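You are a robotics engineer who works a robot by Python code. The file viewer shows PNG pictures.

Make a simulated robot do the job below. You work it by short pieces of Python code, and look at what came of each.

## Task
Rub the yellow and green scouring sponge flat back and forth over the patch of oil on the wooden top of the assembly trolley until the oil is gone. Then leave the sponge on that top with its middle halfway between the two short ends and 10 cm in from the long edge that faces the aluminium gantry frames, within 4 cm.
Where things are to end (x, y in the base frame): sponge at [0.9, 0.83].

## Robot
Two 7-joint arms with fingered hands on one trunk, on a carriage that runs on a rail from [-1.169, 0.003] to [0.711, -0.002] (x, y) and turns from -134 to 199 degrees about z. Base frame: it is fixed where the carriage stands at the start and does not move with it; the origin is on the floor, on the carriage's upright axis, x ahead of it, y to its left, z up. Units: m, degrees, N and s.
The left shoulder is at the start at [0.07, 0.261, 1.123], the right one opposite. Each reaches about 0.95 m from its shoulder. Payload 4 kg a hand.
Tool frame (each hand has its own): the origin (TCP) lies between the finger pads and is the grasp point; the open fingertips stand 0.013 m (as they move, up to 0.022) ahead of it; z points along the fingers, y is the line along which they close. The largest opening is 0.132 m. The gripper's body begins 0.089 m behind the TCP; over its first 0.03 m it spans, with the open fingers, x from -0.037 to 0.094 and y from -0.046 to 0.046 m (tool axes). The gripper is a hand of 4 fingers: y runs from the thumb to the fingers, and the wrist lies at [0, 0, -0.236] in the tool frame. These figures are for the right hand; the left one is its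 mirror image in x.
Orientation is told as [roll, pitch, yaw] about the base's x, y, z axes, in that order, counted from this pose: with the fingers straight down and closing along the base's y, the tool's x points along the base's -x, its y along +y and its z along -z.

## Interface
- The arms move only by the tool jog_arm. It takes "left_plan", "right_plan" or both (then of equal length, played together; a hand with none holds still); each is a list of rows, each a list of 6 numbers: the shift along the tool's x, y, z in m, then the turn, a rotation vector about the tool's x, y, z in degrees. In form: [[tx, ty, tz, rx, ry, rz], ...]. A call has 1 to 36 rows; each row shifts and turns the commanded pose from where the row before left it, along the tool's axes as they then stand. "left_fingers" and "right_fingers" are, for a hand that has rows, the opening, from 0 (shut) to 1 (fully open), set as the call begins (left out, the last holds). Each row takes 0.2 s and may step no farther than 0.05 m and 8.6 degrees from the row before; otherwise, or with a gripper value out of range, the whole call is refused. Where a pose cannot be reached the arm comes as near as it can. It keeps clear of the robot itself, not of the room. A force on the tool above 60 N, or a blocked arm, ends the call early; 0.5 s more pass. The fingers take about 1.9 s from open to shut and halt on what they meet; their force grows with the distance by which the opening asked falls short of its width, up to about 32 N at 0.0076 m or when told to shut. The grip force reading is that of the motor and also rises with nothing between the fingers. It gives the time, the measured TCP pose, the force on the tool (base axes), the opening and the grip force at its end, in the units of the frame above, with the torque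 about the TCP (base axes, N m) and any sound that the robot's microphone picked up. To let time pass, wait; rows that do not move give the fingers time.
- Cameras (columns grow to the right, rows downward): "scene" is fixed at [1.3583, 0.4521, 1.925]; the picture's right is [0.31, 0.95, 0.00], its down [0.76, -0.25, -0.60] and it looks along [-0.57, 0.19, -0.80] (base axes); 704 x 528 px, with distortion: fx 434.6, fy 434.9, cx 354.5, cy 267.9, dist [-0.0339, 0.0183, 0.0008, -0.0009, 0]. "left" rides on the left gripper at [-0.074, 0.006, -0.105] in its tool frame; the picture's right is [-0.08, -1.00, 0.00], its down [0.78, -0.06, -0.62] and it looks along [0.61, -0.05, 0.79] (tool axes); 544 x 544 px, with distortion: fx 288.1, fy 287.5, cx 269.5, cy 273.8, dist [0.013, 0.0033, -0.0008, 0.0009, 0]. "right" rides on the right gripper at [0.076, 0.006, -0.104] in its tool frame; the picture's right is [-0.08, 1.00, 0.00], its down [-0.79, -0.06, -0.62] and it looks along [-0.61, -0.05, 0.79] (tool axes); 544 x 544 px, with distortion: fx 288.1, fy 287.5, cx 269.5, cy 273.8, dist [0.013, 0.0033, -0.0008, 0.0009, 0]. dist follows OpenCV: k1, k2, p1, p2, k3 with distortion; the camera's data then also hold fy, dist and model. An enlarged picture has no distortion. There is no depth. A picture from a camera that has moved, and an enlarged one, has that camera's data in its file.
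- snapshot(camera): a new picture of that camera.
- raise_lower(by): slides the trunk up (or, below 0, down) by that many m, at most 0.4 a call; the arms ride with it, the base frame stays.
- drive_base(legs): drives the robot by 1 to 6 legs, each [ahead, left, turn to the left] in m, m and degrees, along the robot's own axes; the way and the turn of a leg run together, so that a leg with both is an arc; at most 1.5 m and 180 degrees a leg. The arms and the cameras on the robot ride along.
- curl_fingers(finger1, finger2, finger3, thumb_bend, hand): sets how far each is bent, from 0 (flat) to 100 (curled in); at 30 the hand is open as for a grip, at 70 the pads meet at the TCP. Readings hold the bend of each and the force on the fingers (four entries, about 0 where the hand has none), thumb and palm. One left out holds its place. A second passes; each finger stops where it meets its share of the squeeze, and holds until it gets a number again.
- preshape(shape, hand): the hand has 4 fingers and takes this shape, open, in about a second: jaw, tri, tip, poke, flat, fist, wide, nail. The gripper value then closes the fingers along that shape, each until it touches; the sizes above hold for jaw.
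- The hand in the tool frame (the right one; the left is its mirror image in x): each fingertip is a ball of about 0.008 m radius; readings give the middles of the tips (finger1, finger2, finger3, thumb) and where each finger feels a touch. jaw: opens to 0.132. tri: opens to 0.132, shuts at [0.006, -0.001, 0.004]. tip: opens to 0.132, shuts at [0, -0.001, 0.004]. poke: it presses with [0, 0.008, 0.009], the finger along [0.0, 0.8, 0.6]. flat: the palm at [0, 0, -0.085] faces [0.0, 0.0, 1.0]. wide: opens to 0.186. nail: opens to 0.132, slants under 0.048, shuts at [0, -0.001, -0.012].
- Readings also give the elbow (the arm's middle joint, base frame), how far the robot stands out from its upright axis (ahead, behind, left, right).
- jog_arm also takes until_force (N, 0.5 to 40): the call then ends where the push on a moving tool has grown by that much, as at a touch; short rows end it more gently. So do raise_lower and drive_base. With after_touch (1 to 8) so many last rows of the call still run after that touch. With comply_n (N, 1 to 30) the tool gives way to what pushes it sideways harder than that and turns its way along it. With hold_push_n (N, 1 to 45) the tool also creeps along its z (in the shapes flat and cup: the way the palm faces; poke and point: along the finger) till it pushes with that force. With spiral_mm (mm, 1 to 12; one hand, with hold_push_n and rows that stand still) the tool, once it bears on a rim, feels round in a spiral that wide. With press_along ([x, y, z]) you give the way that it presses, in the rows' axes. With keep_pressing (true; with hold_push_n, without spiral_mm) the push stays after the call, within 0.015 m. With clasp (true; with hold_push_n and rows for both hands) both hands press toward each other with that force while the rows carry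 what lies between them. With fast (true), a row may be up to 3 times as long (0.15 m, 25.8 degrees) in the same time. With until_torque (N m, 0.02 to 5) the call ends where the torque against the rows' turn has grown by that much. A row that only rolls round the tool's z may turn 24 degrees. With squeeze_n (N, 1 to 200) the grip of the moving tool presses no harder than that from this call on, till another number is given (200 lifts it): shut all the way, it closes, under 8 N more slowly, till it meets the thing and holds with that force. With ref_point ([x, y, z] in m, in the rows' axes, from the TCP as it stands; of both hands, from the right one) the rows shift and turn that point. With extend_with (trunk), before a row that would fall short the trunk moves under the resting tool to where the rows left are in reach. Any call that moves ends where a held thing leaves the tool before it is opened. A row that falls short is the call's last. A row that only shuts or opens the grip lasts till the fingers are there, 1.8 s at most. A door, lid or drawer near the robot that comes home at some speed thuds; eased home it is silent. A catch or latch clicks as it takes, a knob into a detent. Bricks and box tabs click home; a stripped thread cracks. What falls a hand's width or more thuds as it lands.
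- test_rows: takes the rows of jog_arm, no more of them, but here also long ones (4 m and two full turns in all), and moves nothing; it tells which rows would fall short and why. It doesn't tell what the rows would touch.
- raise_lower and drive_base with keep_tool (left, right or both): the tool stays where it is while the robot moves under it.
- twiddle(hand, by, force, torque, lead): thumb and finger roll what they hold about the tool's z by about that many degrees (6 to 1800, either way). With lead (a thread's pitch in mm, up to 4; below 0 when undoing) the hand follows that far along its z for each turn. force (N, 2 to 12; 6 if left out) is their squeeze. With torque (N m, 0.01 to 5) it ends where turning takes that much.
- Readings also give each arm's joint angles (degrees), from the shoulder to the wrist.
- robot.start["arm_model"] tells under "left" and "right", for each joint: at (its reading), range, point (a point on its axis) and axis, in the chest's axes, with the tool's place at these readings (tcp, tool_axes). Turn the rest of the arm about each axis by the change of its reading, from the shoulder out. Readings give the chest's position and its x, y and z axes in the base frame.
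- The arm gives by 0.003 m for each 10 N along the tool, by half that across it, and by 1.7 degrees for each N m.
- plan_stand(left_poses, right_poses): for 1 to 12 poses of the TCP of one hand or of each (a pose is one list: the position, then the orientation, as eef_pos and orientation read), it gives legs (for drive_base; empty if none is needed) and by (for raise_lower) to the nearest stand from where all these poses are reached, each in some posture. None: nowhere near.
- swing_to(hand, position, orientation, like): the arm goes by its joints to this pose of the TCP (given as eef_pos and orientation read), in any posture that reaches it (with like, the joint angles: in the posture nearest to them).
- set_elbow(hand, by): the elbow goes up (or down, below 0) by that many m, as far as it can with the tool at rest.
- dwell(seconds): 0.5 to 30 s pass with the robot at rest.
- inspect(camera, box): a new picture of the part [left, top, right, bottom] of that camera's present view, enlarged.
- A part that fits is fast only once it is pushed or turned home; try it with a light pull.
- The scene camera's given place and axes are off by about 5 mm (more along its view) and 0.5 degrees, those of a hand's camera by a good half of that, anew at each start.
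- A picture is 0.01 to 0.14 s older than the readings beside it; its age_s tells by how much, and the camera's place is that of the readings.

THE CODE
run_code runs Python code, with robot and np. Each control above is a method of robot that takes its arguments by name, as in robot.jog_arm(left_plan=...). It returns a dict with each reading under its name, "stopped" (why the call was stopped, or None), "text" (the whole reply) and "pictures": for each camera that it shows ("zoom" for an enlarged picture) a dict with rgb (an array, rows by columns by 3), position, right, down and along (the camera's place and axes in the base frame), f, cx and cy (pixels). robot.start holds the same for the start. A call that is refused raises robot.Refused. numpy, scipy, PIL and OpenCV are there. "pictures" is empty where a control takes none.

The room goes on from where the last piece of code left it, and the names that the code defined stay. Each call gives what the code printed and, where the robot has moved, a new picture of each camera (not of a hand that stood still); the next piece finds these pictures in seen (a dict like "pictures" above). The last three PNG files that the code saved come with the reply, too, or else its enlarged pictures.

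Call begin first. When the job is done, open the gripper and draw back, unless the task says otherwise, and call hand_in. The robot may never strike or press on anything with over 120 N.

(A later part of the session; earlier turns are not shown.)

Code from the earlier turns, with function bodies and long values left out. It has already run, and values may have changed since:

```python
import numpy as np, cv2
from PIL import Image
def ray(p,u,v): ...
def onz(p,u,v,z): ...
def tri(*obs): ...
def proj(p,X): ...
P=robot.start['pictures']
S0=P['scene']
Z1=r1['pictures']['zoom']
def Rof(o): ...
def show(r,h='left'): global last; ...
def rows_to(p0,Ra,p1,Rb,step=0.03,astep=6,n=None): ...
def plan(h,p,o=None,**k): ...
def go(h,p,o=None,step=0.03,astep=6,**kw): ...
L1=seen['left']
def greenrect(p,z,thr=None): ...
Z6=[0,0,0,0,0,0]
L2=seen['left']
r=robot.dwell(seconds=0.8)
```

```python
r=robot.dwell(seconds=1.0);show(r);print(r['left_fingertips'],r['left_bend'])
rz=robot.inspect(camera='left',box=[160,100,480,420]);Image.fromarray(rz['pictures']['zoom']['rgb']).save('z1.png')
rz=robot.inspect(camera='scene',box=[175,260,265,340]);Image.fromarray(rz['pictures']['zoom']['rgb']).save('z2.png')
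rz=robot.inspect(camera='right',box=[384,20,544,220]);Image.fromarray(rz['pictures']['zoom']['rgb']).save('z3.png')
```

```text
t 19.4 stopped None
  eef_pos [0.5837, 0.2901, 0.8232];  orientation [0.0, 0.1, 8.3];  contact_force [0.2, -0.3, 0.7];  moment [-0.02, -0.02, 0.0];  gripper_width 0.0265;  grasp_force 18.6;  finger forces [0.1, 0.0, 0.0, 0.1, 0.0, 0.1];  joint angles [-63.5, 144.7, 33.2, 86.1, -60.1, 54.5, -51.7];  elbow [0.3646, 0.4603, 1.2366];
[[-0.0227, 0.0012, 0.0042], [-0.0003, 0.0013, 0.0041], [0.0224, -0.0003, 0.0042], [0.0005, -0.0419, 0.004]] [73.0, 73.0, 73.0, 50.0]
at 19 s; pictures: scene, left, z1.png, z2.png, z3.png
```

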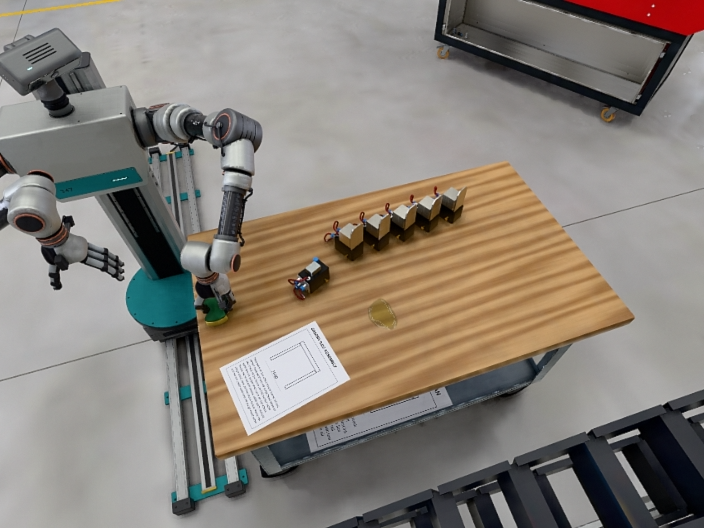

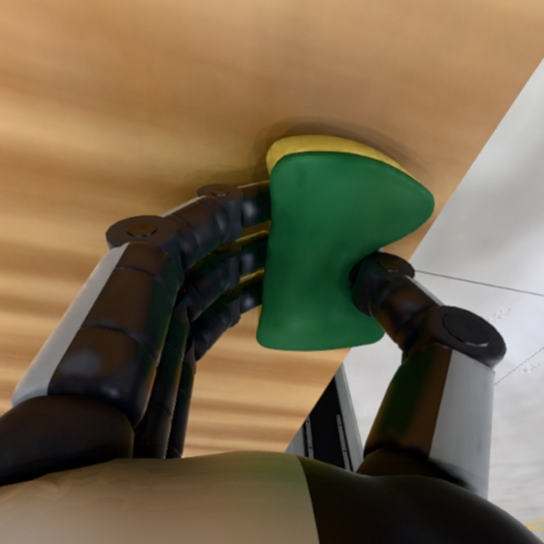

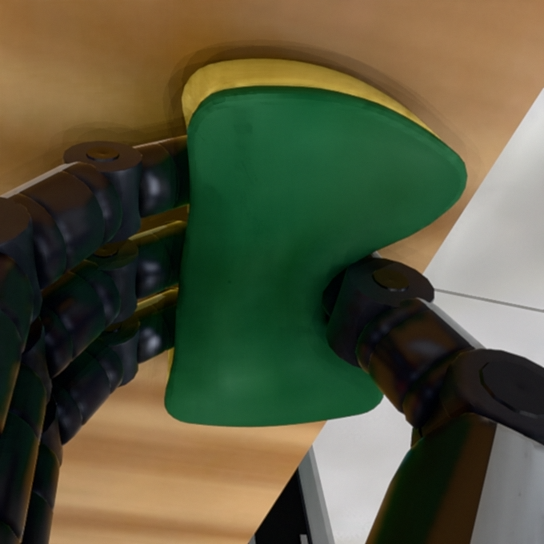

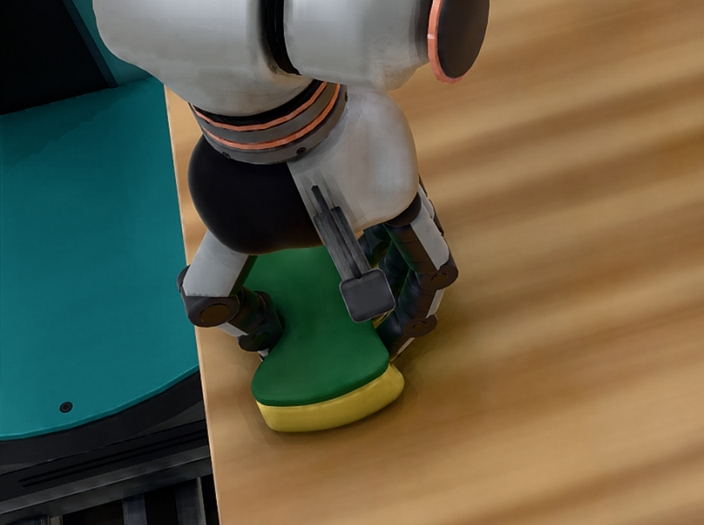

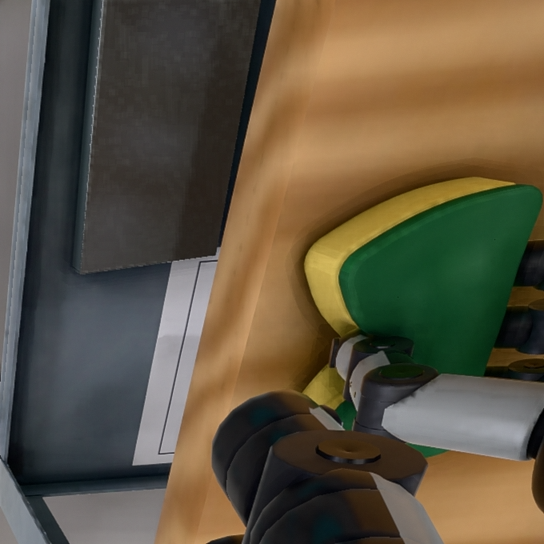

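```python
r=robot.jog_arm(left_plan=[Z6]*4,left_fingers=0.33);show(r);print(r['left_fingertips'],r['left_bend'])
r=robot.dwell(seconds=1.5);show(r);print(r['left_fingertips'],r['left_bend'])
rz=robot.inspect(camera='scene',box=[175,260,265,340]);Image.fromarray(rz['pictures']['zoom']['rgb']).save('z2.png')
```

```text
t 21.7 stopped None
  eef_pos [0.5837, 0.2901, 0.8231];  orientation [0.0, 0.1, 8.3];  contact_force [-0.1, 0.2, -0.4];  moment [-0.01, -0.03, -0.01];  gripper_width 0.0398;  grasp_force 0.9;  finger forces [0.0, 0.0, 0.1, 0.1, 0.1, 0.0];  joint angles [-63.5, 144.8, 33.2, 86.1, -60.1, 54.5, -51.7];  elbow [0.3646, 0.4603, 1.2366];
[[-0.0236, 0.0272, 0.0057], [-0.0004, 0.0262, 0.0061], [0.023, 0.0263, 0.0063], [0.0002, -0.0339, 0.0043]] [58.0, 59.0, 59.0, 57.0]
t 23.2 stopped None
  eef_pos [0.5837, 0.2901, 0.8231];  orientation [0.0, 0.1, 8.3];  contact_force [-0.6, 0.2, -0.3];  moment [-0.01, -0.01, 0.0];  gripper_width 0.0424;  grasp_force 0.6;  finger forces [0.1, 0.0, 0.0, 0.1, 0.0, 0.1];  joint angles [-63.5, 144.8, 33.2, 86.1, -60.1, 54.5, -51.7];  elbow [0.3646, 0.4603, 1.2366];
[[-0.0226, 0.0281, 0.0063], [0.0006, 0.0274, 0.0065], [0.023, 0.0263, 0.0063], [-0.0006, -0.0354, 0.004]] [58.0, 58.0, 59.0, 55.0]
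at 23 s; pictures: scene, left, z2.png
```

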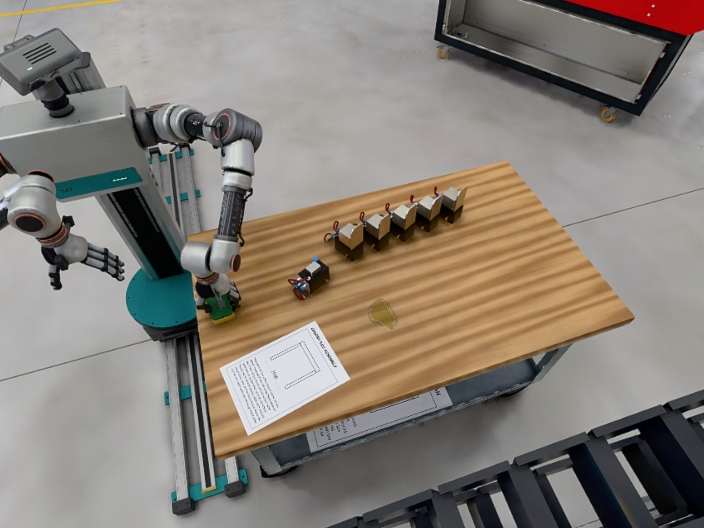

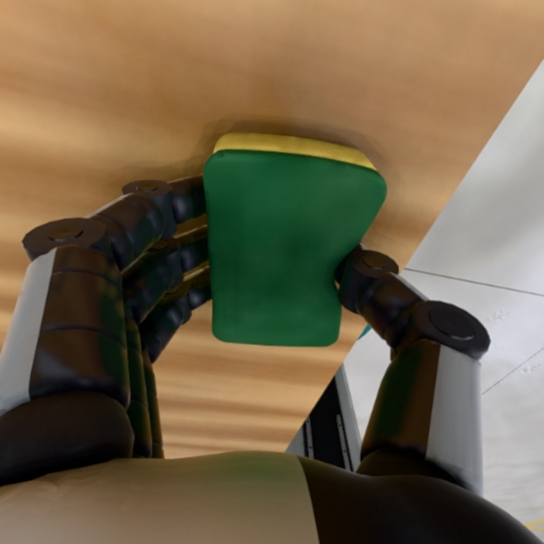

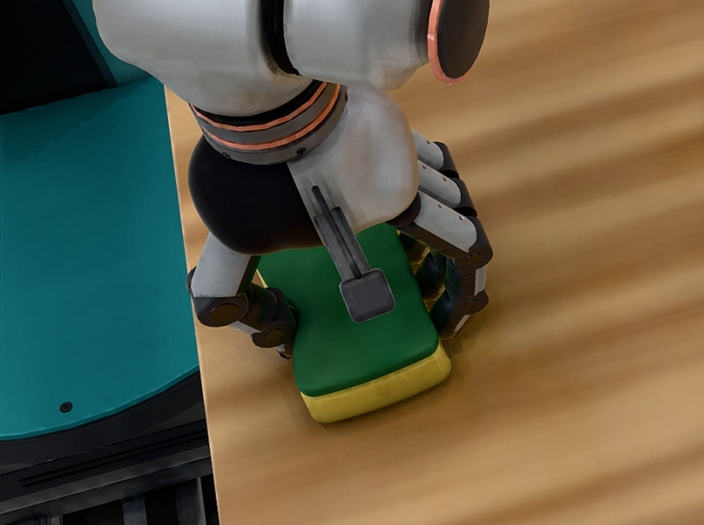

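```python
r=robot.jog_arm(left_plan=[[0,0,-0.008,0,0,0]]*5+[Z6]*3);show(r);print(r['left_fingertips'],r['left_bend'])
rz=robot.inspect(camera='scene',box=[170,250,260,330]);Image.fromarray(rz['pictures']['zoom']['rgb']).save('z2.png')
```

```text
t 24.8 stopped None
  eef_pos [0.5839, 0.2895, 0.8627];  orientation [0.0, 0.1, 8.3];  contact_force [-0.7, 0.1, 0.6];  moment [0.01, 0.01, -0.02];  gripper_width 0.0424;  grasp_force 0.7;  finger forces [0.1, 0.0, 0.0, 0.0, 0.0, 0.1];  joint angles [-59.0, 144.1, 33.6, 87.2, -58.5, 58.3, -52.2];  elbow [0.3519, 0.4663, 1.2623];
[[-0.0226, 0.0281, 0.0063], [0.0006, 0.0274, 0.0065], [0.023, 0.0263, 0.0063], [-0.0006, -0.0354, 0.004]] [58.0, 58.0, 59.0, 55.0]
at 25 s; pictures: scene, left, z2.png
```

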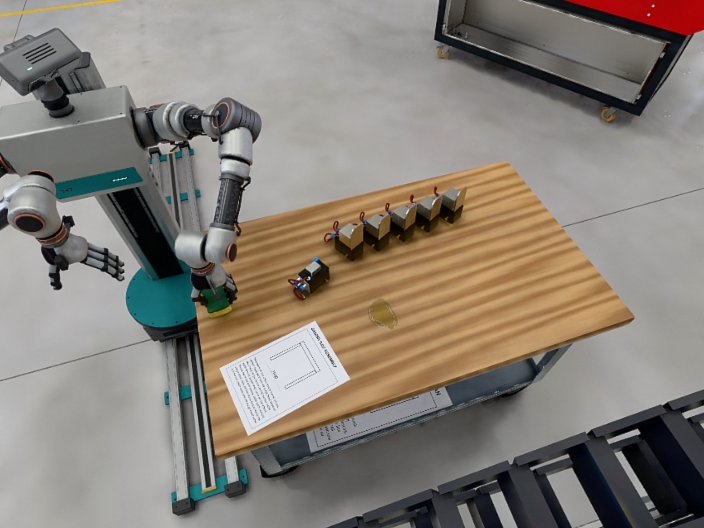

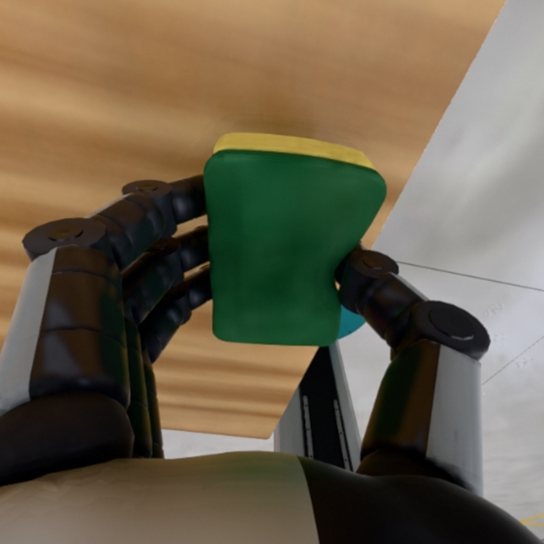

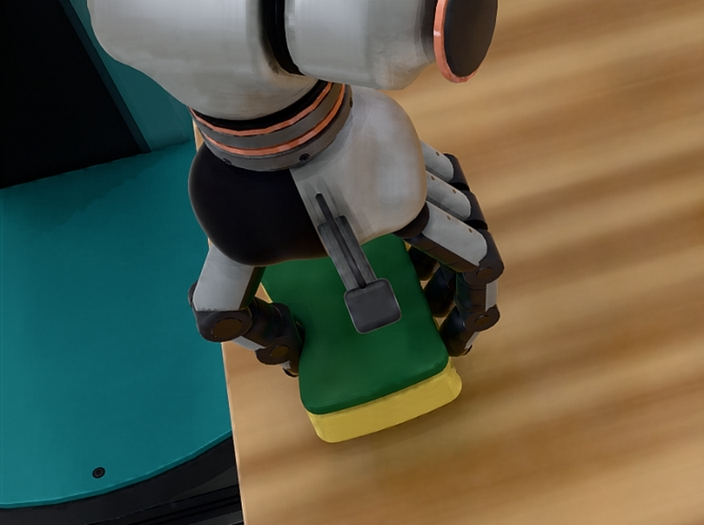

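```python
r=go('left',[0.583,0.29,1.02],[0,0,8.4],step=0.02)
print(robot.test_rows(left_plan=plan('left',[0.30,0.56,1.02],[0,0,8.4]))['text'])
print(robot.test_rows(right_plan=plan('right',[0.42,-0.15,1.05],[0,0,0]))['text'])
PR=P['right']
print('wheel',[onz(PR,327,176,z) for z in (0.03,0.06,0.1)])
print('shelf corner',[onz(PR,343,190,z) for z in (0.15,0.2,0.25,0.3)])
print('rail end',onz(PR,236,186,0.03),onz(PR,305,183,0.03),onz(PR,308,165,0.0))
print('gantry foot',onz(PR,236,276,0.01))
for z in (0.12,0.15,0.18,0.2):
    print('disc',z,[onz(L1,u,v,z)[:2] for u,v in [(325,233),(350,241),(368,275),(355,303),(336,315)]])
    print('   ',[onz(S0,u,v,z)[:2] for u,v in [(126,298),(140,320),(160,326),(190,320)]])
```

```text
t 26.9 stopped None
  eef_pos [0.5852, 0.2908, 1.0201];  orientation [0.0, 0.0, 8.4];  contact_force [0.1, 0.0, -0.4];  moment [-0.04, 0.03, -0.01];  gripper_width 0.0429;  grasp_force 0.4;  finger forces [0.0, 0.0, 0.0, 0.0, 0.1, 0.0];  joint angles [-46.2, 142.9, 38.7, 83.6, -53.1, 76.2, -55.5];  elbow [0.3105, 0.4714, 1.3206];
every row is in reach
left fingertips at the last pose, as now bent (base frame): [[0.317, 0.591, 1.014], [0.295, 0.587, 1.014], [0.272, 0.582, 1.014], [0.304, 0.525, 1.016]]
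every row is in reach
right fingertips at the last pose, as now bent (base frame): [[0.397, -0.077, 1.045], [0.42, -0.077, 1.045], [0.443, -0.077, 1.045], [0.42, -0.226, 1.046]]
wheel [array([0.8895, 0.2158, 0.03  ]), array([0.8786, 0.2106, 0.06  ]), array([0.8639, 0.2037, 0.1   ])]
shelf corner [array([0.901 , 0.2548, 0.15  ]), array([0.88  , 0.2432, 0.2   ]), array([0.8589, 0.2317, 0.25  ]), array([0.8379, 0.2201, 0.3   ])]
rail end [ 0.9012 -0.1443  0.03  ] [0.9105 0.1303 0.03  ] [0.8512 0.1448 0.    ]
gantry foot [ 1.3729 -0.2172  0.01  ]
disc 0.12 [array([ 0.153 , -0.0254]), array([ 0.1394, -0.1326]), array([-0.0037, -0.2721]), array([-0.1703, -0.2825]), array([-0.264 , -0.2246])]
    [array([-0.1093, -0.263 ]), array([ 0.0434, -0.1996]), array([ 0.1071, -0.1094]), array([0.118 , 0.0301])]
disc 0.15 [array([ 0.1684, -0.0152]), array([ 0.1553, -0.1191]), array([ 0.0165, -0.2543]), array([-0.1448, -0.2643]), array([-0.2356, -0.2083])]
    [array([-0.0849, -0.2511]), array([ 0.0652, -0.1888]), array([ 0.1279, -0.1001]), array([0.1387, 0.0371])]
disc 0.18 [array([ 0.1838, -0.0051]), array([ 0.1711, -0.1056]), array([ 0.0368, -0.2365]), array([-0.1194, -0.2462]), array([-0.2073, -0.192 ])]
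    [array([-0.0606, -0.2392]), array([ 0.0871, -0.178 ]), array([ 0.1487, -0.0908]), array([0.1593, 0.0441])]
disc 0.2 [array([0.1941, 0.0017]), array([ 0.1817, -0.0966]), array([ 0.0503, -0.2246]), array([-0.1024, -0.2341]), array([-0.1884, -0.1811])]
    [array([-0.0443, -0.2313]), array([ 0.1016, -0.1707]), array([ 0.1625, -0.0845]), array([0.173 , 0.0488])]
at 27 s; pictures: scene, left
```

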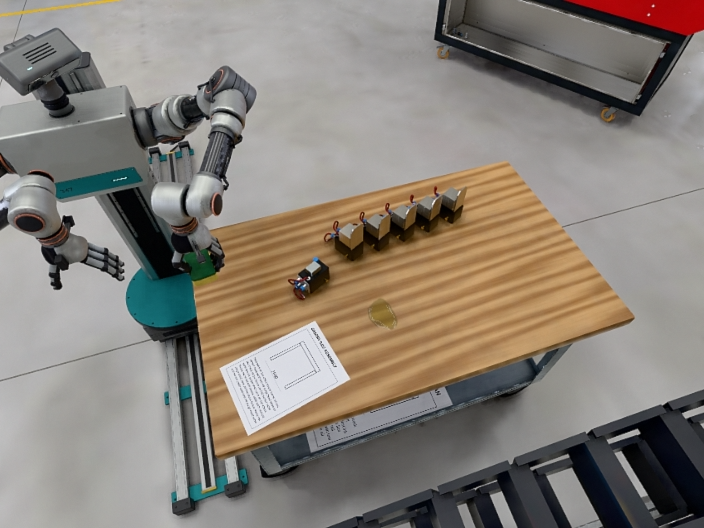

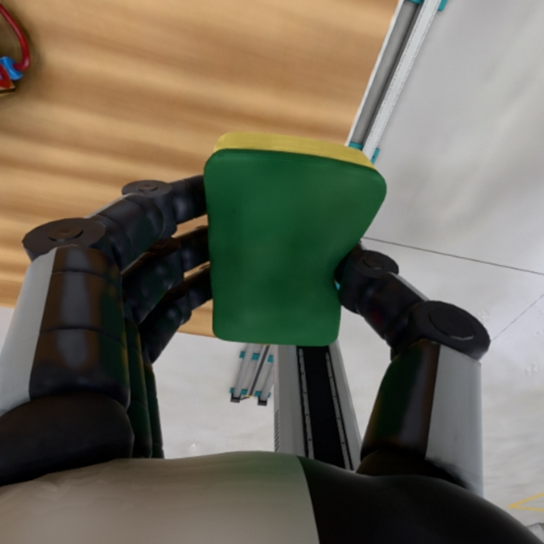

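```python
r=go('left',[0.32,0.56,1.03],[0,0,8.4],step=0.025)
rows=plan('right',[0.42,-0.03,1.0],[0,22,0])
t=robot.test_rows(right_plan=rows);print(t['text'])
if 'every row is in reach' in t['text']:
    r=robot.jog_arm(right_plan=rows);show(r,'right')
```

```text
t 31.0 stopped None
  eef_pos [0.3173, 0.5605, 1.0308];  orientation [0.0, 0.1, 8.3];  contact_force [0.3, -0.7, -0.4];  moment [-0.01, 0.03, -0.01];  gripper_width 0.0425;  grasp_force 0.4;  finger forces [0.0, 0.1, 0.0, 0.0, 0.0, 0.0];  joint angles [44.5, 114.8, -37.8, 108.0, -70.5, 93.3, -79.7];  elbow [-0.0101, 0.608, 1.2359];
every row is in reach
right fingertips at the last pose, as now bent (base frame): [[0.396, 0.044, 1.004], [0.418, 0.043, 0.996], [0.439, 0.043, 0.987], [0.418, -0.106, 0.996]]
t 32.7 stopped None
  eef_pos [0.42, -0.0311, 1.0008];  orientation [-0.2, 21.9, -0.2];  contact_force [-0.4, 0.7, -0.2];  moment [-0.01, 0.01, -0.01];  gripper_width 0.1319;  grasp_force 0.2;  finger forces [0.1, 0.1, 0.0, 0.1, 0.0, 0.0];  joint angles [96.8, 20.0, -77.3, 109.8, 123.6, -100.4, 6.2];  elbow [0.428, -0.3605, 1.1729];
at 33 s; pictures: scene, right, left
```

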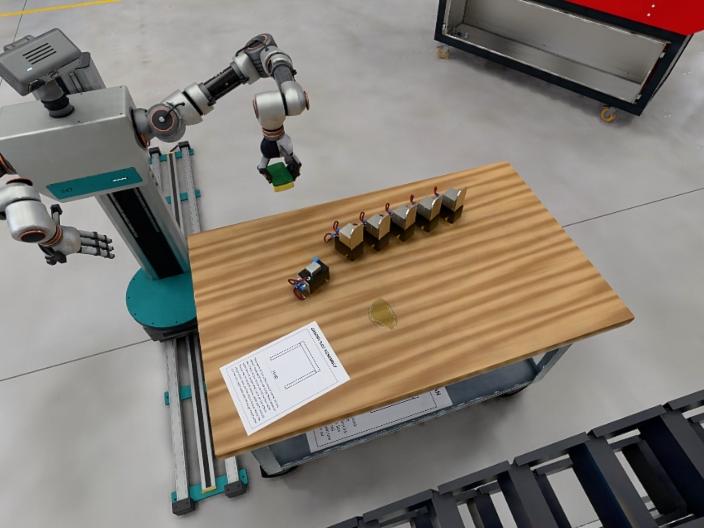

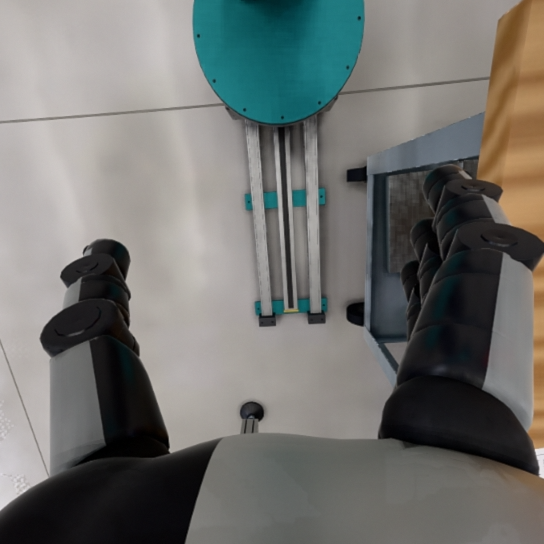

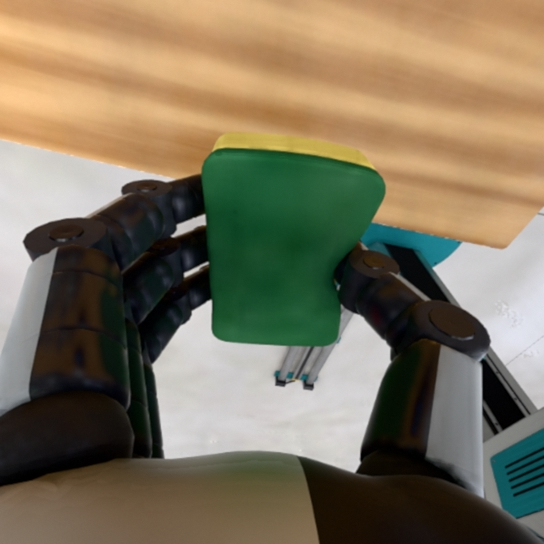

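```python
RR=seen['right']
print('shelf corner',tri((PR,343,190),(RR,364,328)))
print('wheel',tri((PR,327,176),(RR,346,314)))
for z in (0.18,0.2,0.22,0.25):
    pts=np.array([onz(RR,u,v,z)[:2] for u,v in [(193,20),(203,72),(230,108),(278,124),(325,107),(355,65),(365,20)]])
    A=np.c_[2*pts,np.ones(len(pts))];s=np.linalg.lstsq(A,(pts**2).sum(1),rcond=None)[0]
    print(z,s[:2],np.sqrt(s[2]+s[0]**2+s[1]**2),'near corner',onz(RR,366,157,z))
print('near wheel',onz(RR,346,175,0.06),'carriage',onz(RR,338,98,0.12))
rz=robot.inspect(camera='right',box=[230,0,490,260]);Image.fromarray(rz['pictures']['zoom']['rgb']).save('z1.png')
```

```text
shelf corner (array([0.9057, 0.2586, 0.1376]), [0.0011, 0.0011])
wheel (array([0.8739, 0.2079, 0.0732]), [0.0004, 0.0004])
0.18 [-0.0302 -0.0015] 0.2323617050116433 near corner [0.3117 0.2431 0.18  ]
0.2 [-0.0214 -0.002 ] 0.22745334622390262 near corner [0.3134 0.2374 0.2   ]
0.22 [-0.0126 -0.0025] 0.22254498743616188 near corner [0.315  0.2318 0.22  ]
0.25 [ 0.0007 -0.0032] 0.21518244925455096 near corner [0.3174 0.2234 0.25  ]
near wheel [0.3548 0.21   0.06  ] carriage [0.1324 0.1717 0.12  ]
at 33 s; pictures: z1.png
```

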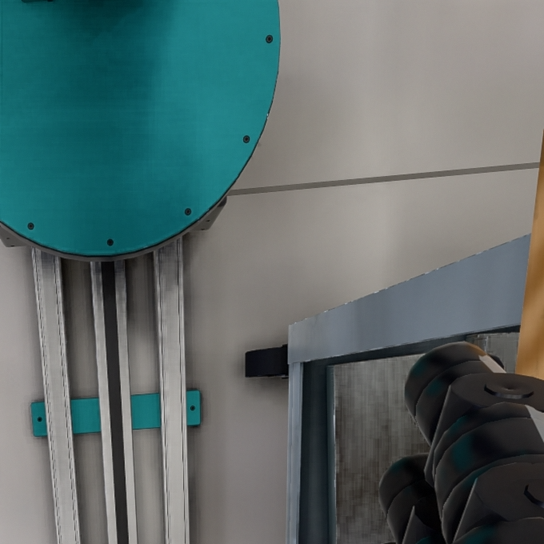

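```python
r=go('right',[0.42,-0.06,1.05],[0,0,0])
r=robot.drive_base(legs=[[0.3,0,0]]);show(r);print(r['robot x, y, heading'],r['right_eef_pos'])
```

```text
t 34.0 stopped None
  eef_pos [0.4187, -0.0596, 1.0498];  orientation [0.3, 0.0, -0.1];  contact_force [0.7, -0.5, -0.3];  moment [-0.05, 0.01, 0.0];  gripper_width 0.1319;  grasp_force 0.2;  finger forces [0.1, 0.0, 0.0, 0.0, 0.0, 0.0];  joint angles [105.7, 26.1, -75.2, 125.7, 114.3, -98.5, 13.4];  elbow [0.4054, -0.3962, 1.2216];
t 36.4 stopped None
  eef_pos [0.6195, 0.5571, 1.0304];  orientation [-0.1, 0.0, 8.0];  contact_force [0.0, -0.5, -0.1];  moment [0.02, -0.01, -0.02];  gripper_width 0.0425;  grasp_force 0.4;  finger forces [0.0, 0.0, 0.0, 0.0, 0.0, 0.0];  joint angles [44.5, 114.7, -37.7, 108.0, -70.5, 93.4, -79.6];  elbow [0.2927, 0.6091, 1.2345];
[0.295, -0.0045, -0.4] [0.7172, -0.0625, 1.0493]
at 36 s; pictures: scene, right, left
```

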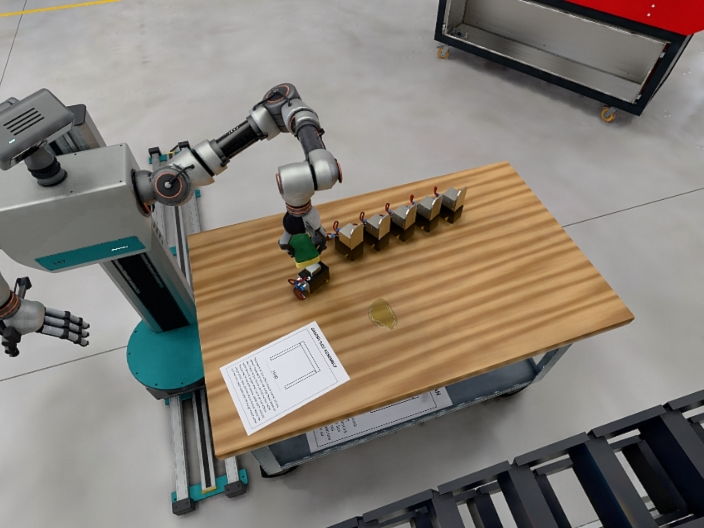

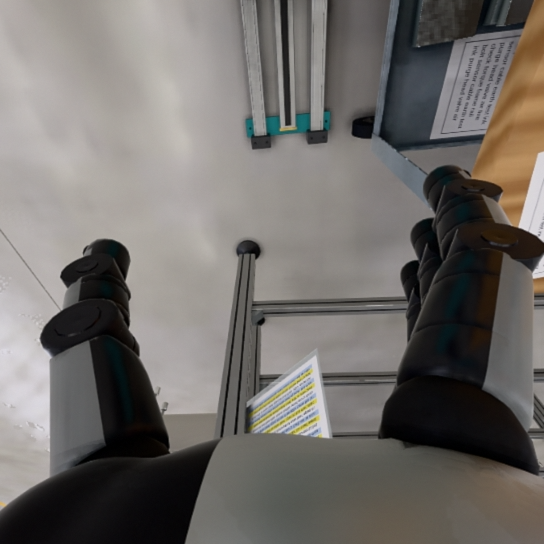

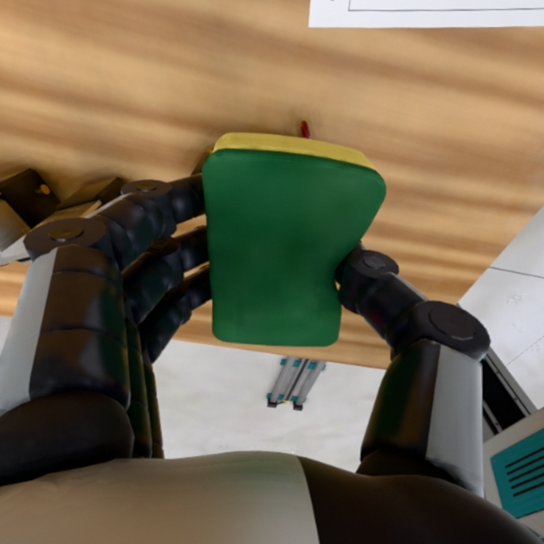

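```python
tag=tri((PR,283,391),(seen['right'],317,349));print('tag',tag)
if tag[0][0]>1.12:
    r=robot.drive_base(legs=[[0.23,0,0.4]]);show(r);print(r['robot x, y, heading'],r['right_eef_pos'])
    for tgt in ([0.748,0.738,0.82],[0.9,0.83,0.82]):
        print(robot.test_rows(left_plan=plan('left',tgt,[0,0,0]))['text'])
```

```text
tag (array([1.1487, 0.0025, 0.7687]), [0.0022, 0.0022])
t 38.5 stopped None
  eef_pos [0.8432, 0.5582, 1.0307];  orientation [0.0, 0.1, 8.5];  contact_force [0.3, -0.2, -0.7];  moment [0.04, -0.02, 0.02];  gripper_width 0.0425;  grasp_force 0.6;  finger forces [0.1, 0.0, 0.0, 0.0, 0.0, 0.0];  joint angles [44.5, 114.8, -37.7, 108.0, -70.5, 93.4, -79.6];  elbow [0.5152, 0.6063, 1.2368];
[0.5242, -0.0038, -0.2] [0.9448, -0.0602, 1.0481]
every row is in reach
left fingertips at the last pose, as now bent (base frame): [[0.77, 0.767, 0.813], [0.747, 0.766, 0.813], [0.724, 0.765, 0.813], [0.747, 0.704, 0.815]]
every row is in reach
left fingertips at the last pose, as now bent (base frame): [[0.922, 0.859, 0.814], [0.899, 0.858, 0.814], [0.876, 0.857, 0.814], [0.899, 0.796, 0.816]]
at 39 s; pictures: scene, right, left
```

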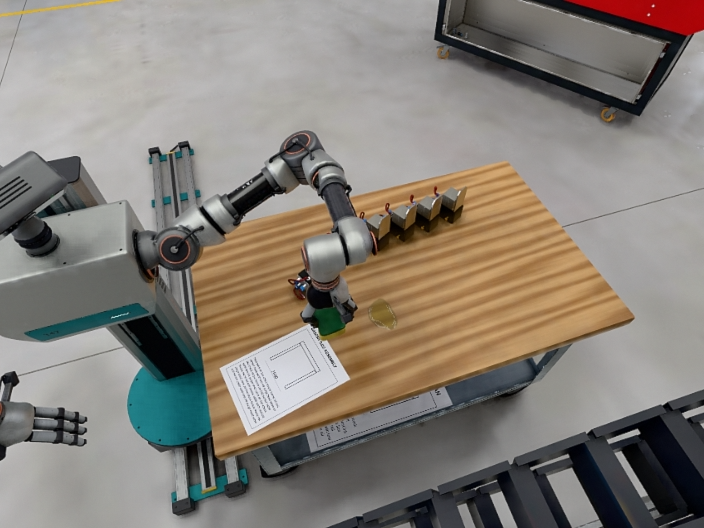

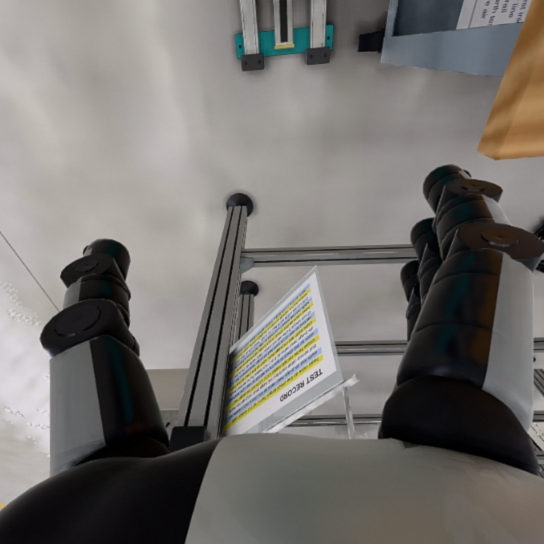

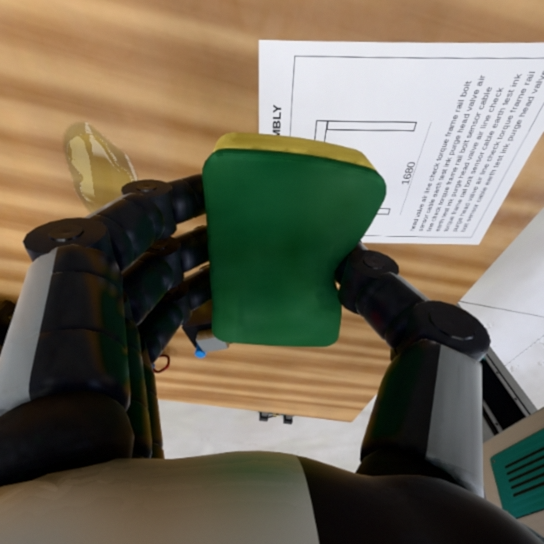

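```python
r=go('left',[0.67,0.74,1.0],[0,0,0],step=0.02)
REF=r['pictures']['left'] if 'left' in r['pictures'] else robot.snapshot(camera='left')['pictures']['left']
def ortho(p,x0=0.60,x1=0.92,y0=0.58,y1=0.90,res=0.0005,z=0.80):
    xs=np.arange(x0,x1,res);ys=np.arange(y0,y1,res)
    X,Y=np.meshgrid(xs,ys,indexing='ij')
    W=np.stack([X,Y,np.full_like(X,z)],-1).reshape(-1,3)-p['position']
    c=np.stack([W@p['right'],W@p['down'],W@p['along']],-1)
    x=c[:,0]/c[:,2];y=c[:,1]/c[:,2]
    if p.get('dist') is not None:
        k1,k2,p1,p2,k3=p['dist'];r2=x*x+y*y;f=1+k1*r2+k2*r2*r2
        x,y=x*f+2*p1*x*y+p2*(r2+2*x*x),y*f+p1*(r2+2*y*y)+2*p2*x*y
    u=(x*p['f']+p['cx']).reshape(X.shape).astype(np.float32);v=(y*p.get('fy',p['f'])+p['cy']).reshape(X.shape).astype(np.float32)
    im=cv2.remap(p['rgb'],u,v,cv2.INTER_CUBIC)
    im=np.ascontiguousarray(im)
    for xv in np.arange(np.ceil(x0/0.05)*0.05,x1,0.05):
        i=int((xv-x0)/res);cv2.line(im,(0,i),(10,i),(0,0,255),1);cv2.putText(im,'%.2f'%xv,(12,i+4),0,0.4,(0,0,255))
    for yv in np.arange(np.ceil(y0/0.05)*0.05,y1,0.05):
        j=int((yv-y0)/res);cv2.line(im,(j,0),(j,10),(0,0,255),1);cv2.putText(im,'%.2f'%yv,(j-14,22),0,0.4,(0,0,255))
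    return im
Image.fromarray(np.hstack([ortho(REF),ortho(Z1)])).save('o.png')
```

```text
t 41.5 stopped None
  eef_pos [0.6695, 0.7429, 0.9987];  orientation [-0.2, -0.2, 0.2];  contact_force [0.1, 0.0, -0.4];  moment [0.01, -0.01, 0.0];  gripper_width 0.0425;  grasp_force 0.5;  finger forces [0.0, 0.0, 0.0, 0.0, 0.1, 0.0];  joint angles [62.8, 132.5, -71.2, 89.3, -71.8, 88.3, -130.3];  elbow [0.3943, 0.5525, 1.2352];
at 42 s; pictures: scene, left, o.png
```

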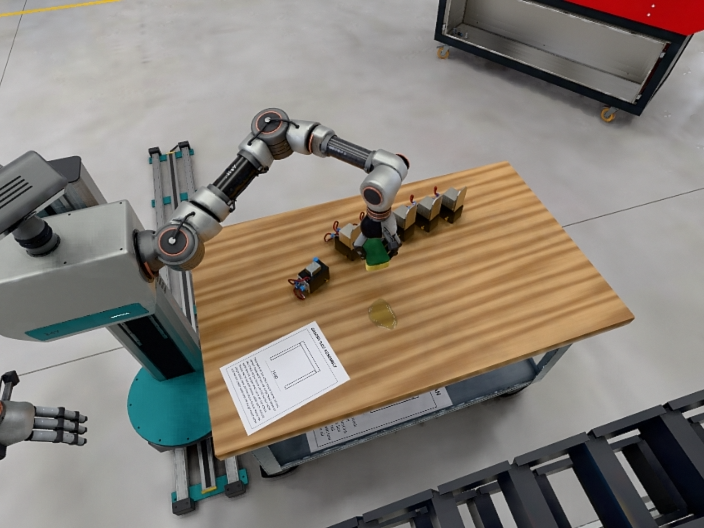

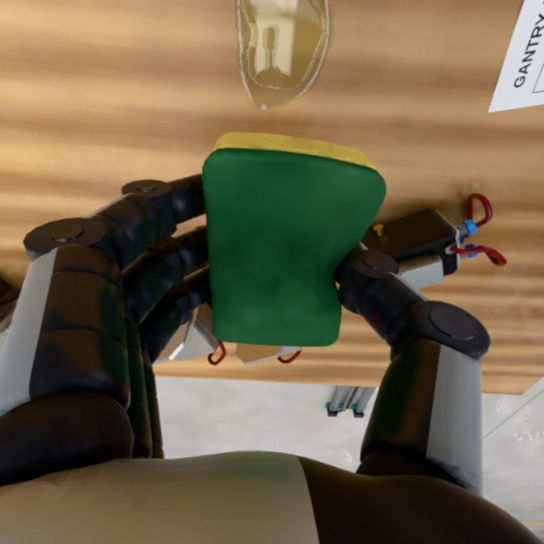

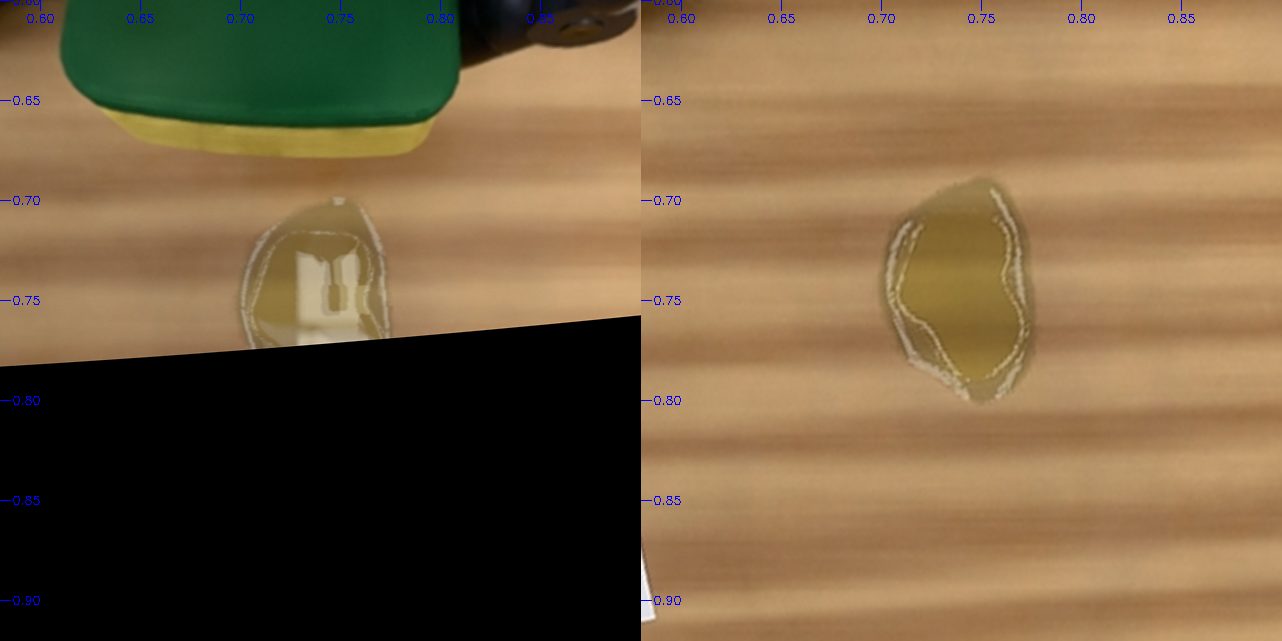

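```python
r=go('left',[0.753,0.738,0.93],[0,0,0],step=0.02)
r=robot.dwell(seconds=0.5);last=r
r=go('left',[0.753,0.738,0.835],[0,0,0],step=0.012)
r=robot.dwell(seconds=0.8);show(r);print(r['left_mean force'])
for i in range(9):
    r=robot.jog_arm(left_plan=[[0,0,0.002,0,0,0]]+[Z6]*4)
    last=r
    print(r['left_eef_pos'],r.get('left_mean force'),r['left_moment'],r['left_gripper_width'],r['stopped'])
    if r['left_mean force'][2]>4 or r['left_eef_pos'][2]<0.8185: break
```

```text
t 43.3 stopped None
  eef_pos [0.7522, 0.7356, 0.931];  orientation [0.3, -0.1, -0.1];  contact_force [0.7, -0.7, -0.4];  moment [0.0, -0.01, 0.04];  gripper_width 0.0425;  grasp_force 0.9;  finger forces [0.0, 0.0, 0.0, 0.0, 0.0, 0.0];  joint angles [61.3, 120.8, -73.9, 89.0, -75.7, 81.3, -121.1];  elbow [0.4561, 0.594, 1.2093];
t 45.7 stopped None
  eef_pos [0.7538, 0.7381, 0.8327];  orientation [-0.3, 0.1, -0.1];  contact_force [-0.1, -0.1, -0.8];  moment [0.02, 0.01, -0.01];  gripper_width 0.0425;  grasp_force 0.8;  finger forces [0.0, 0.0, 0.0, 0.0, 0.0, 0.0];  joint angles [62.6, 116.5, -88.0, 87.6, -76.1, 68.3, -121.6];  elbow [0.471, 0.6062, 1.1851];
t 46.5 stopped None
  eef_pos [0.7541, 0.7388, 0.8343];  orientation [-0.2, 0.1, -0.1];  contact_force [1.0, -0.7, 0.0];  moment [-0.04, -0.02, -0.02];  gripper_width 0.0425;  grasp_force 1.4;  finger forces [0.0, 0.0, 0.1, 0.1, 0.1, 0.0];  joint angles [62.6, 116.6, -88.0, 87.7, -76.1, 68.4, -121.6];  elbow [0.471, 0.6062, 1.1851];
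[0.07, -0.09, -0.29]
[0.7538, 0.7387, 0.8314] [-0.23, -0.08, -0.18] [0.01, 0.02, 0.03] 0.0425 None
[0.7535, 0.7375, 0.8303] [0.07, 0.09, 0.03] [0.0, -0.01, -0.01] 0.0425 None
[0.752, 0.7382, 0.8282] [-0.03, 0.03, -0.07] [0.0, -0.01, -0.01] 0.0425 None
[0.7531, 0.7381, 0.8256] [0.2, 0.13, 0.28] [-0.01, -0.01, 0.03] 0.0425 None
[0.7532, 0.7382, 0.8247] [0.1, 0.02, -0.36] [-0.01, -0.02, 0.02] 0.0425 None
[0.7532, 0.7391, 0.821] [0.52, -0.04, 0.38] [0.04, -0.04, 0.0] 0.0425 None
[0.7524, 0.7391, 0.8209] [0.08, 0.26, 1.72] [0.02, 0.0, -0.02] 0.0427 None
[0.7535, 0.7381, 0.819] [-0.1, 0.62, 3.43] [0.03, 0.03, 0.03] 0.0427 None
[0.7519, 0.7382, 0.8183] [0.21, 0.79, 4.6] [0.03, 0.01, 0.0] 0.0427 None
at 56 s; pictures: scene, left
```

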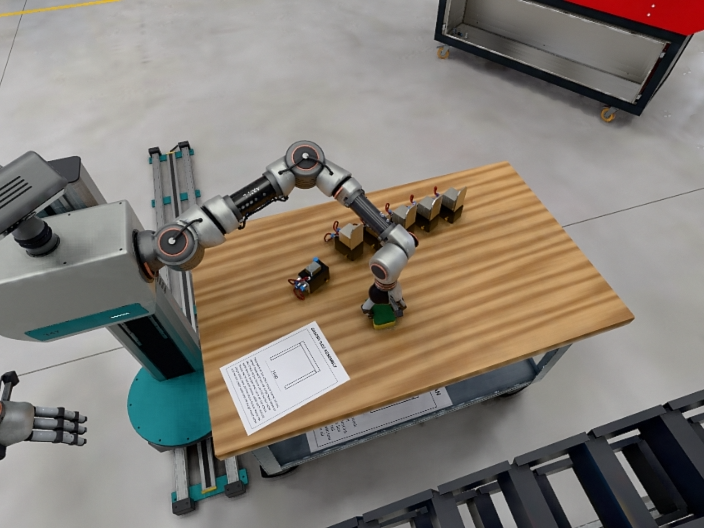

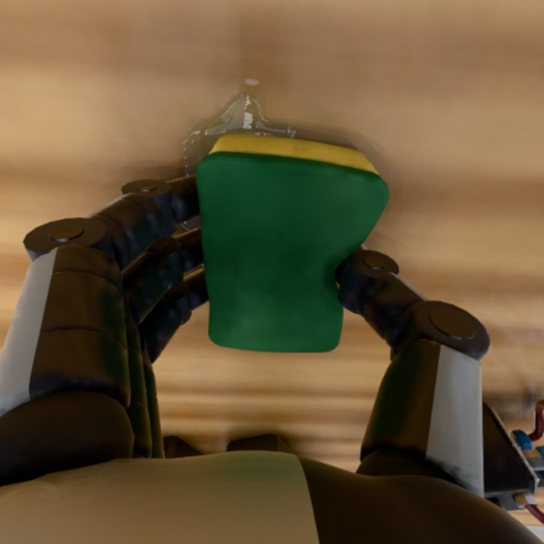

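```python
def rub(wps,F=4.5,step=0.0125):
    p=np.array(last['left_eef_pos'][:2]);R=Rof([0,0,last['left_orientation'][2]]);rows=[]
    for w in wps:
        d=np.array(w)-p;n=max(1,int(np.ceil(np.linalg.norm(d)/step-0.15)))
        v=R.T@np.array([d[0],d[1],0])/n
        rows+=[[float(v[0]),float(v[1]),0,0,0,0]]*n;p=np.array(w)
    assert len(rows)<=36,len(rows)
    r=robot.jog_arm(left_plan=rows,hold_push_n=F);show(r);return r
r=rub([(0.753,0.788),(0.753,0.688),(0.753,0.788),(0.753,0.688),(0.753,0.738)])
print(r['left_fingertips'])
rz=robot.inspect(camera='scene',box=[330,260,440,360]);Image.fromarray(rz['pictures']['zoom']['rgb']).save('z2.png')
```

```text
t 63.3 stopped None
  eef_pos [0.7545, 0.7391, 0.8168];  orientation [-0.3, 0.1, -0.1];  contact_force [0.3, -2.0, 3.9];  moment [-0.01, -0.01, -0.01];  gripper_width 0.0432;  grasp_force 0.3;  finger forces [0.0, 0.0, 0.0, 0.0, 0.0, 0.0];  joint angles [56.7, 115.6, -88.0, 87.1, -72.7, 63.2, -122.7];  elbow [0.4833, 0.6056, 1.1941];
[[-0.0226, 0.0272, 0.0058], [-0.0001, 0.0274, 0.0053], [0.0233, 0.0264, 0.0054], [-0.0006, -0.0354, 0.004]]
at 63 s; pictures: scene, z2.png
```

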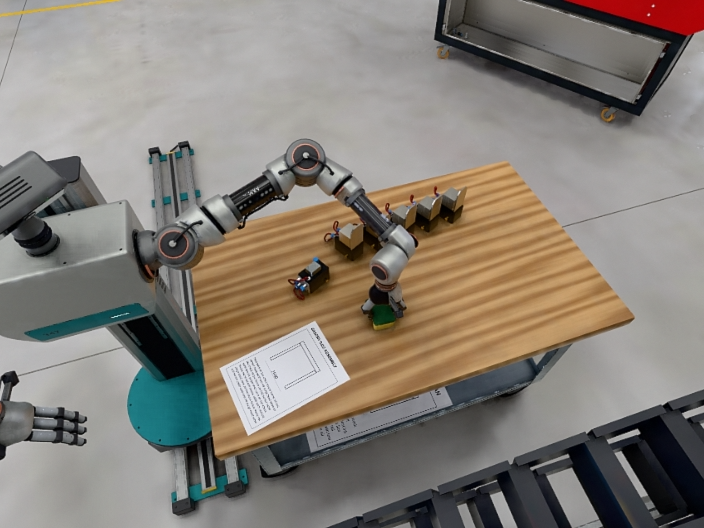

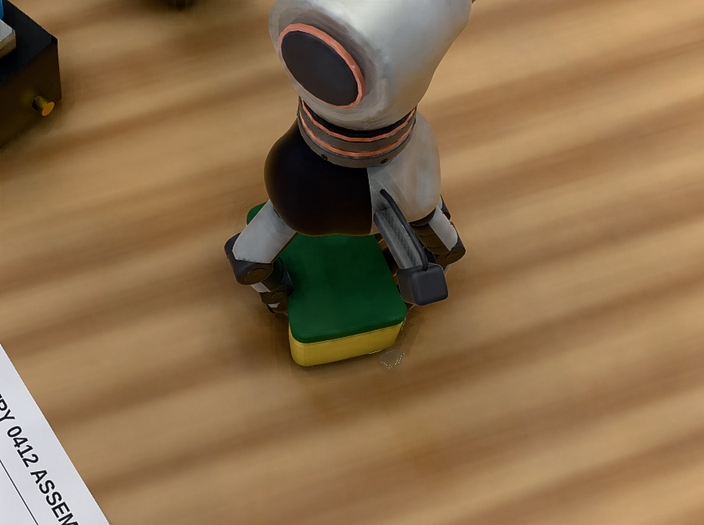

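```python
r=rub([(0.785,0.738),(0.785,0.788),(0.785,0.688),(0.785,0.788),(0.785,0.688),(0.785,0.738)],F=4)
if r['left_eef_pos'][2]>0.8152:
    r=rub([(0.722,0.738),(0.722,0.788),(0.722,0.688),(0.722,0.788),(0.722,0.688)],F=4)
s=robot.snapshot(camera='left')
Image.fromarray(s['pictures']['left']['rgb']).save('z1.png')
rz=robot.inspect(camera='scene',box=[330,260,440,360]);Image.fromarray(rz['pictures']['zoom']['rgb']).save('z2.png')
```

```text
t 70.7 stopped None
  eef_pos [0.7857, 0.7364, 0.8172];  orientation [-0.5, 0.1, -0.2];  contact_force [0.2, -2.0, 3.7];  moment [-0.06, 0.01, -0.01];  gripper_width 0.0432;  grasp_force 0.5;  finger forces [0.0, 0.0, 0.0, 0.1, 0.0, 0.0];  joint angles [50.4, 112.1, -82.2, 85.0, -71.2, 63.0, -121.0];  elbow [0.5114, 0.616, 1.1958];
t 77.8 stopped None
  eef_pos [0.7208, 0.6907, 0.8176];  orientation [0.0, -0.1, 0.0];  contact_force [0.5, 1.3, 3.6];  moment [0.07, -0.01, -0.03];  gripper_width 0.0433;  grasp_force 0.6;  finger forces [0.0, 0.0, 0.1, 0.1, 0.0, 0.0];  joint angles [47.1, 122.9, -87.4, 100.0, -70.4, 53.6, -119.0];  elbow [0.4688, 0.5894, 1.2399];
at 78 s; pictures: scene, left, z1.png, z2.png
```

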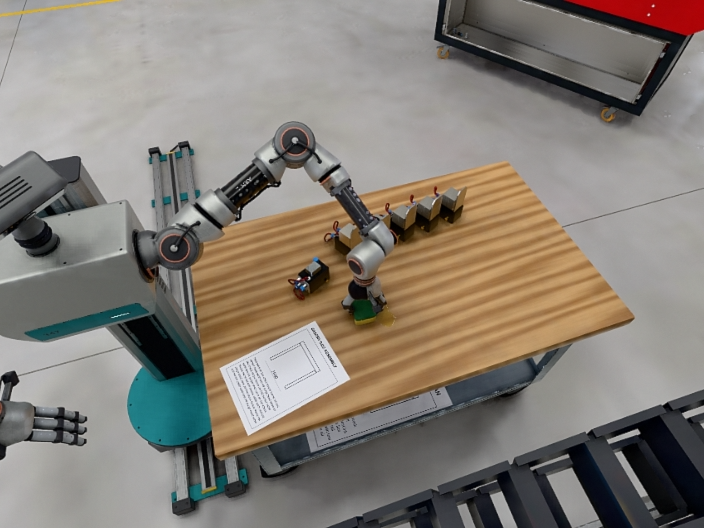

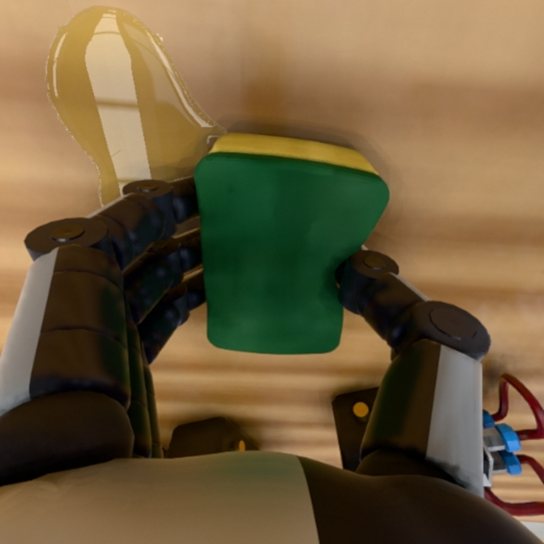

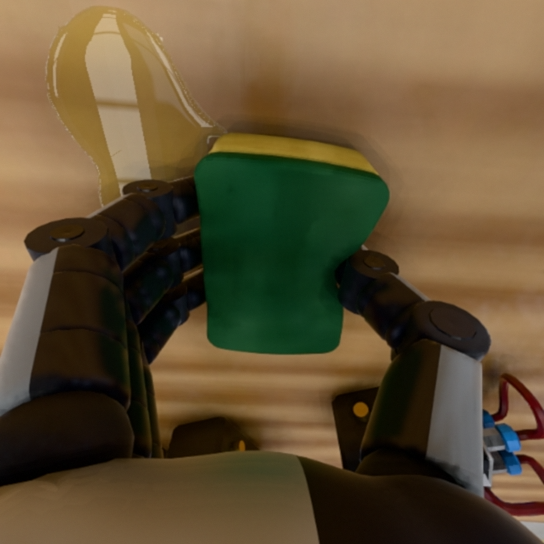

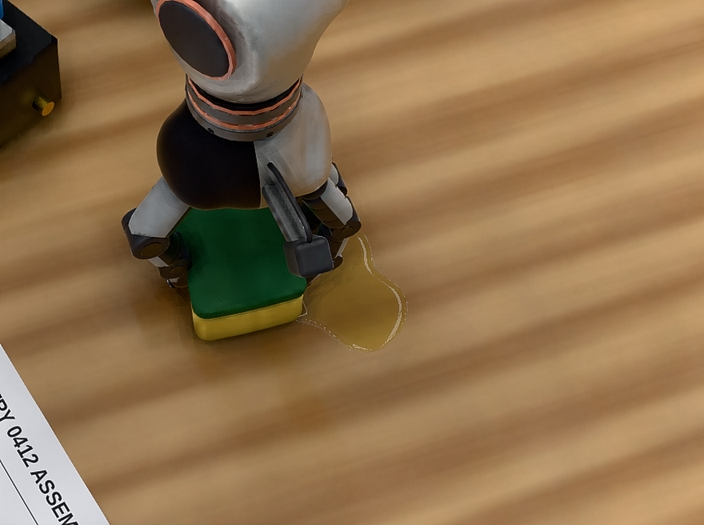

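```python
r=rub([(0.755,0.688),(0.755,0.788),(0.755,0.688),(0.755,0.788),(0.755,0.688)],F=4.5)
for k in range(2):
    if r['left_eef_pos'][2]>0.815 and not r['stopped']:
        r=rub([(0.755,0.788),(0.755,0.688),(0.755,0.788),(0.755,0.688)],F=4.5)
def look():
    global last
    r=robot.jog_arm(left_plan=[[0,0,-0.006,0,0,0]]*3+[[0,0,-0.02,0,0,0]]*2);last=r
    r=go('left',[0.70,0.70,1.0],[0,0,0],step=0.025)
    z=robot.inspect(camera='scene',box=[330,260,440,360])['pictures']['zoom']
    Image.fromarray(np.hstack([ortho(z),ortho(Z1)])).save('o.png')
    return z
ZA=look()
```

```text
t 85.2 stopped None
  eef_pos [0.7553, 0.6875, 0.8163];  orientation [0.1, -0.1, 0.0];  contact_force [-0.4, 1.7, 4.8];  moment [0.03, -0.02, -0.04];  gripper_width 0.0434;  grasp_force 0.8;  finger forces [0.0, 0.0, 0.0, 0.0, 0.1, 0.0];  joint angles [41.8, 119.2, -81.4, 98.2, -69.6, 53.8, -116.0];  elbow [0.4934, 0.5998, 1.2392];
t 92.1 stopped None
  eef_pos [0.7548, 0.6879, 0.8161];  orientation [0.0, -0.1, 0.0];  contact_force [-0.6, 1.7, 4.8];  moment [0.04, -0.02, 0.01];  gripper_width 0.0434;  grasp_force 0.4;  finger forces [0.0, 0.1, 0.0, 0.0, 0.1, 0.0];  joint angles [39.2, 119.5, -80.6, 98.3, -68.0, 52.4, -116.8];  elbow [0.4974, 0.6001, 1.2435];
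t 98.9 stopped None
  eef_pos [0.7548, 0.6879, 0.8161];  orientation [0.0, 0.0, 0.0];  contact_force [-0.4, 2.3, 5.0];  moment [0.07, 0.0, 0.0];  gripper_width 0.0434;  grasp_force 0.8;  finger forces [0.0, 0.0, 0.0, 0.1, 0.0, 0.0];  joint angles [37.0, 119.7, -79.8, 98.3, -66.8, 51.2, -117.5];  elbow [0.5061, 0.5994, 1.2491];
t 102.0 stopped None
  eef_pos [0.6989, 0.6979, 1.0023];  orientation [-0.2, 0.1, -0.2];  contact_force [-0.7, -0.1, 0.9];  moment [0.0, 0.01, 0.02];  gripper_width 0.0434;  grasp_force 0.2;  finger forces [0.1, 0.0, 0.0, 0.1, 0.0, 0.0];  joint angles [41.9, 138.9, -69.7, 98.4, -56.6, 72.3, -129.6];  elbow [0.4273, 0.526, 1.3199];
at 102 s; pictures: scene, left, o.png
```

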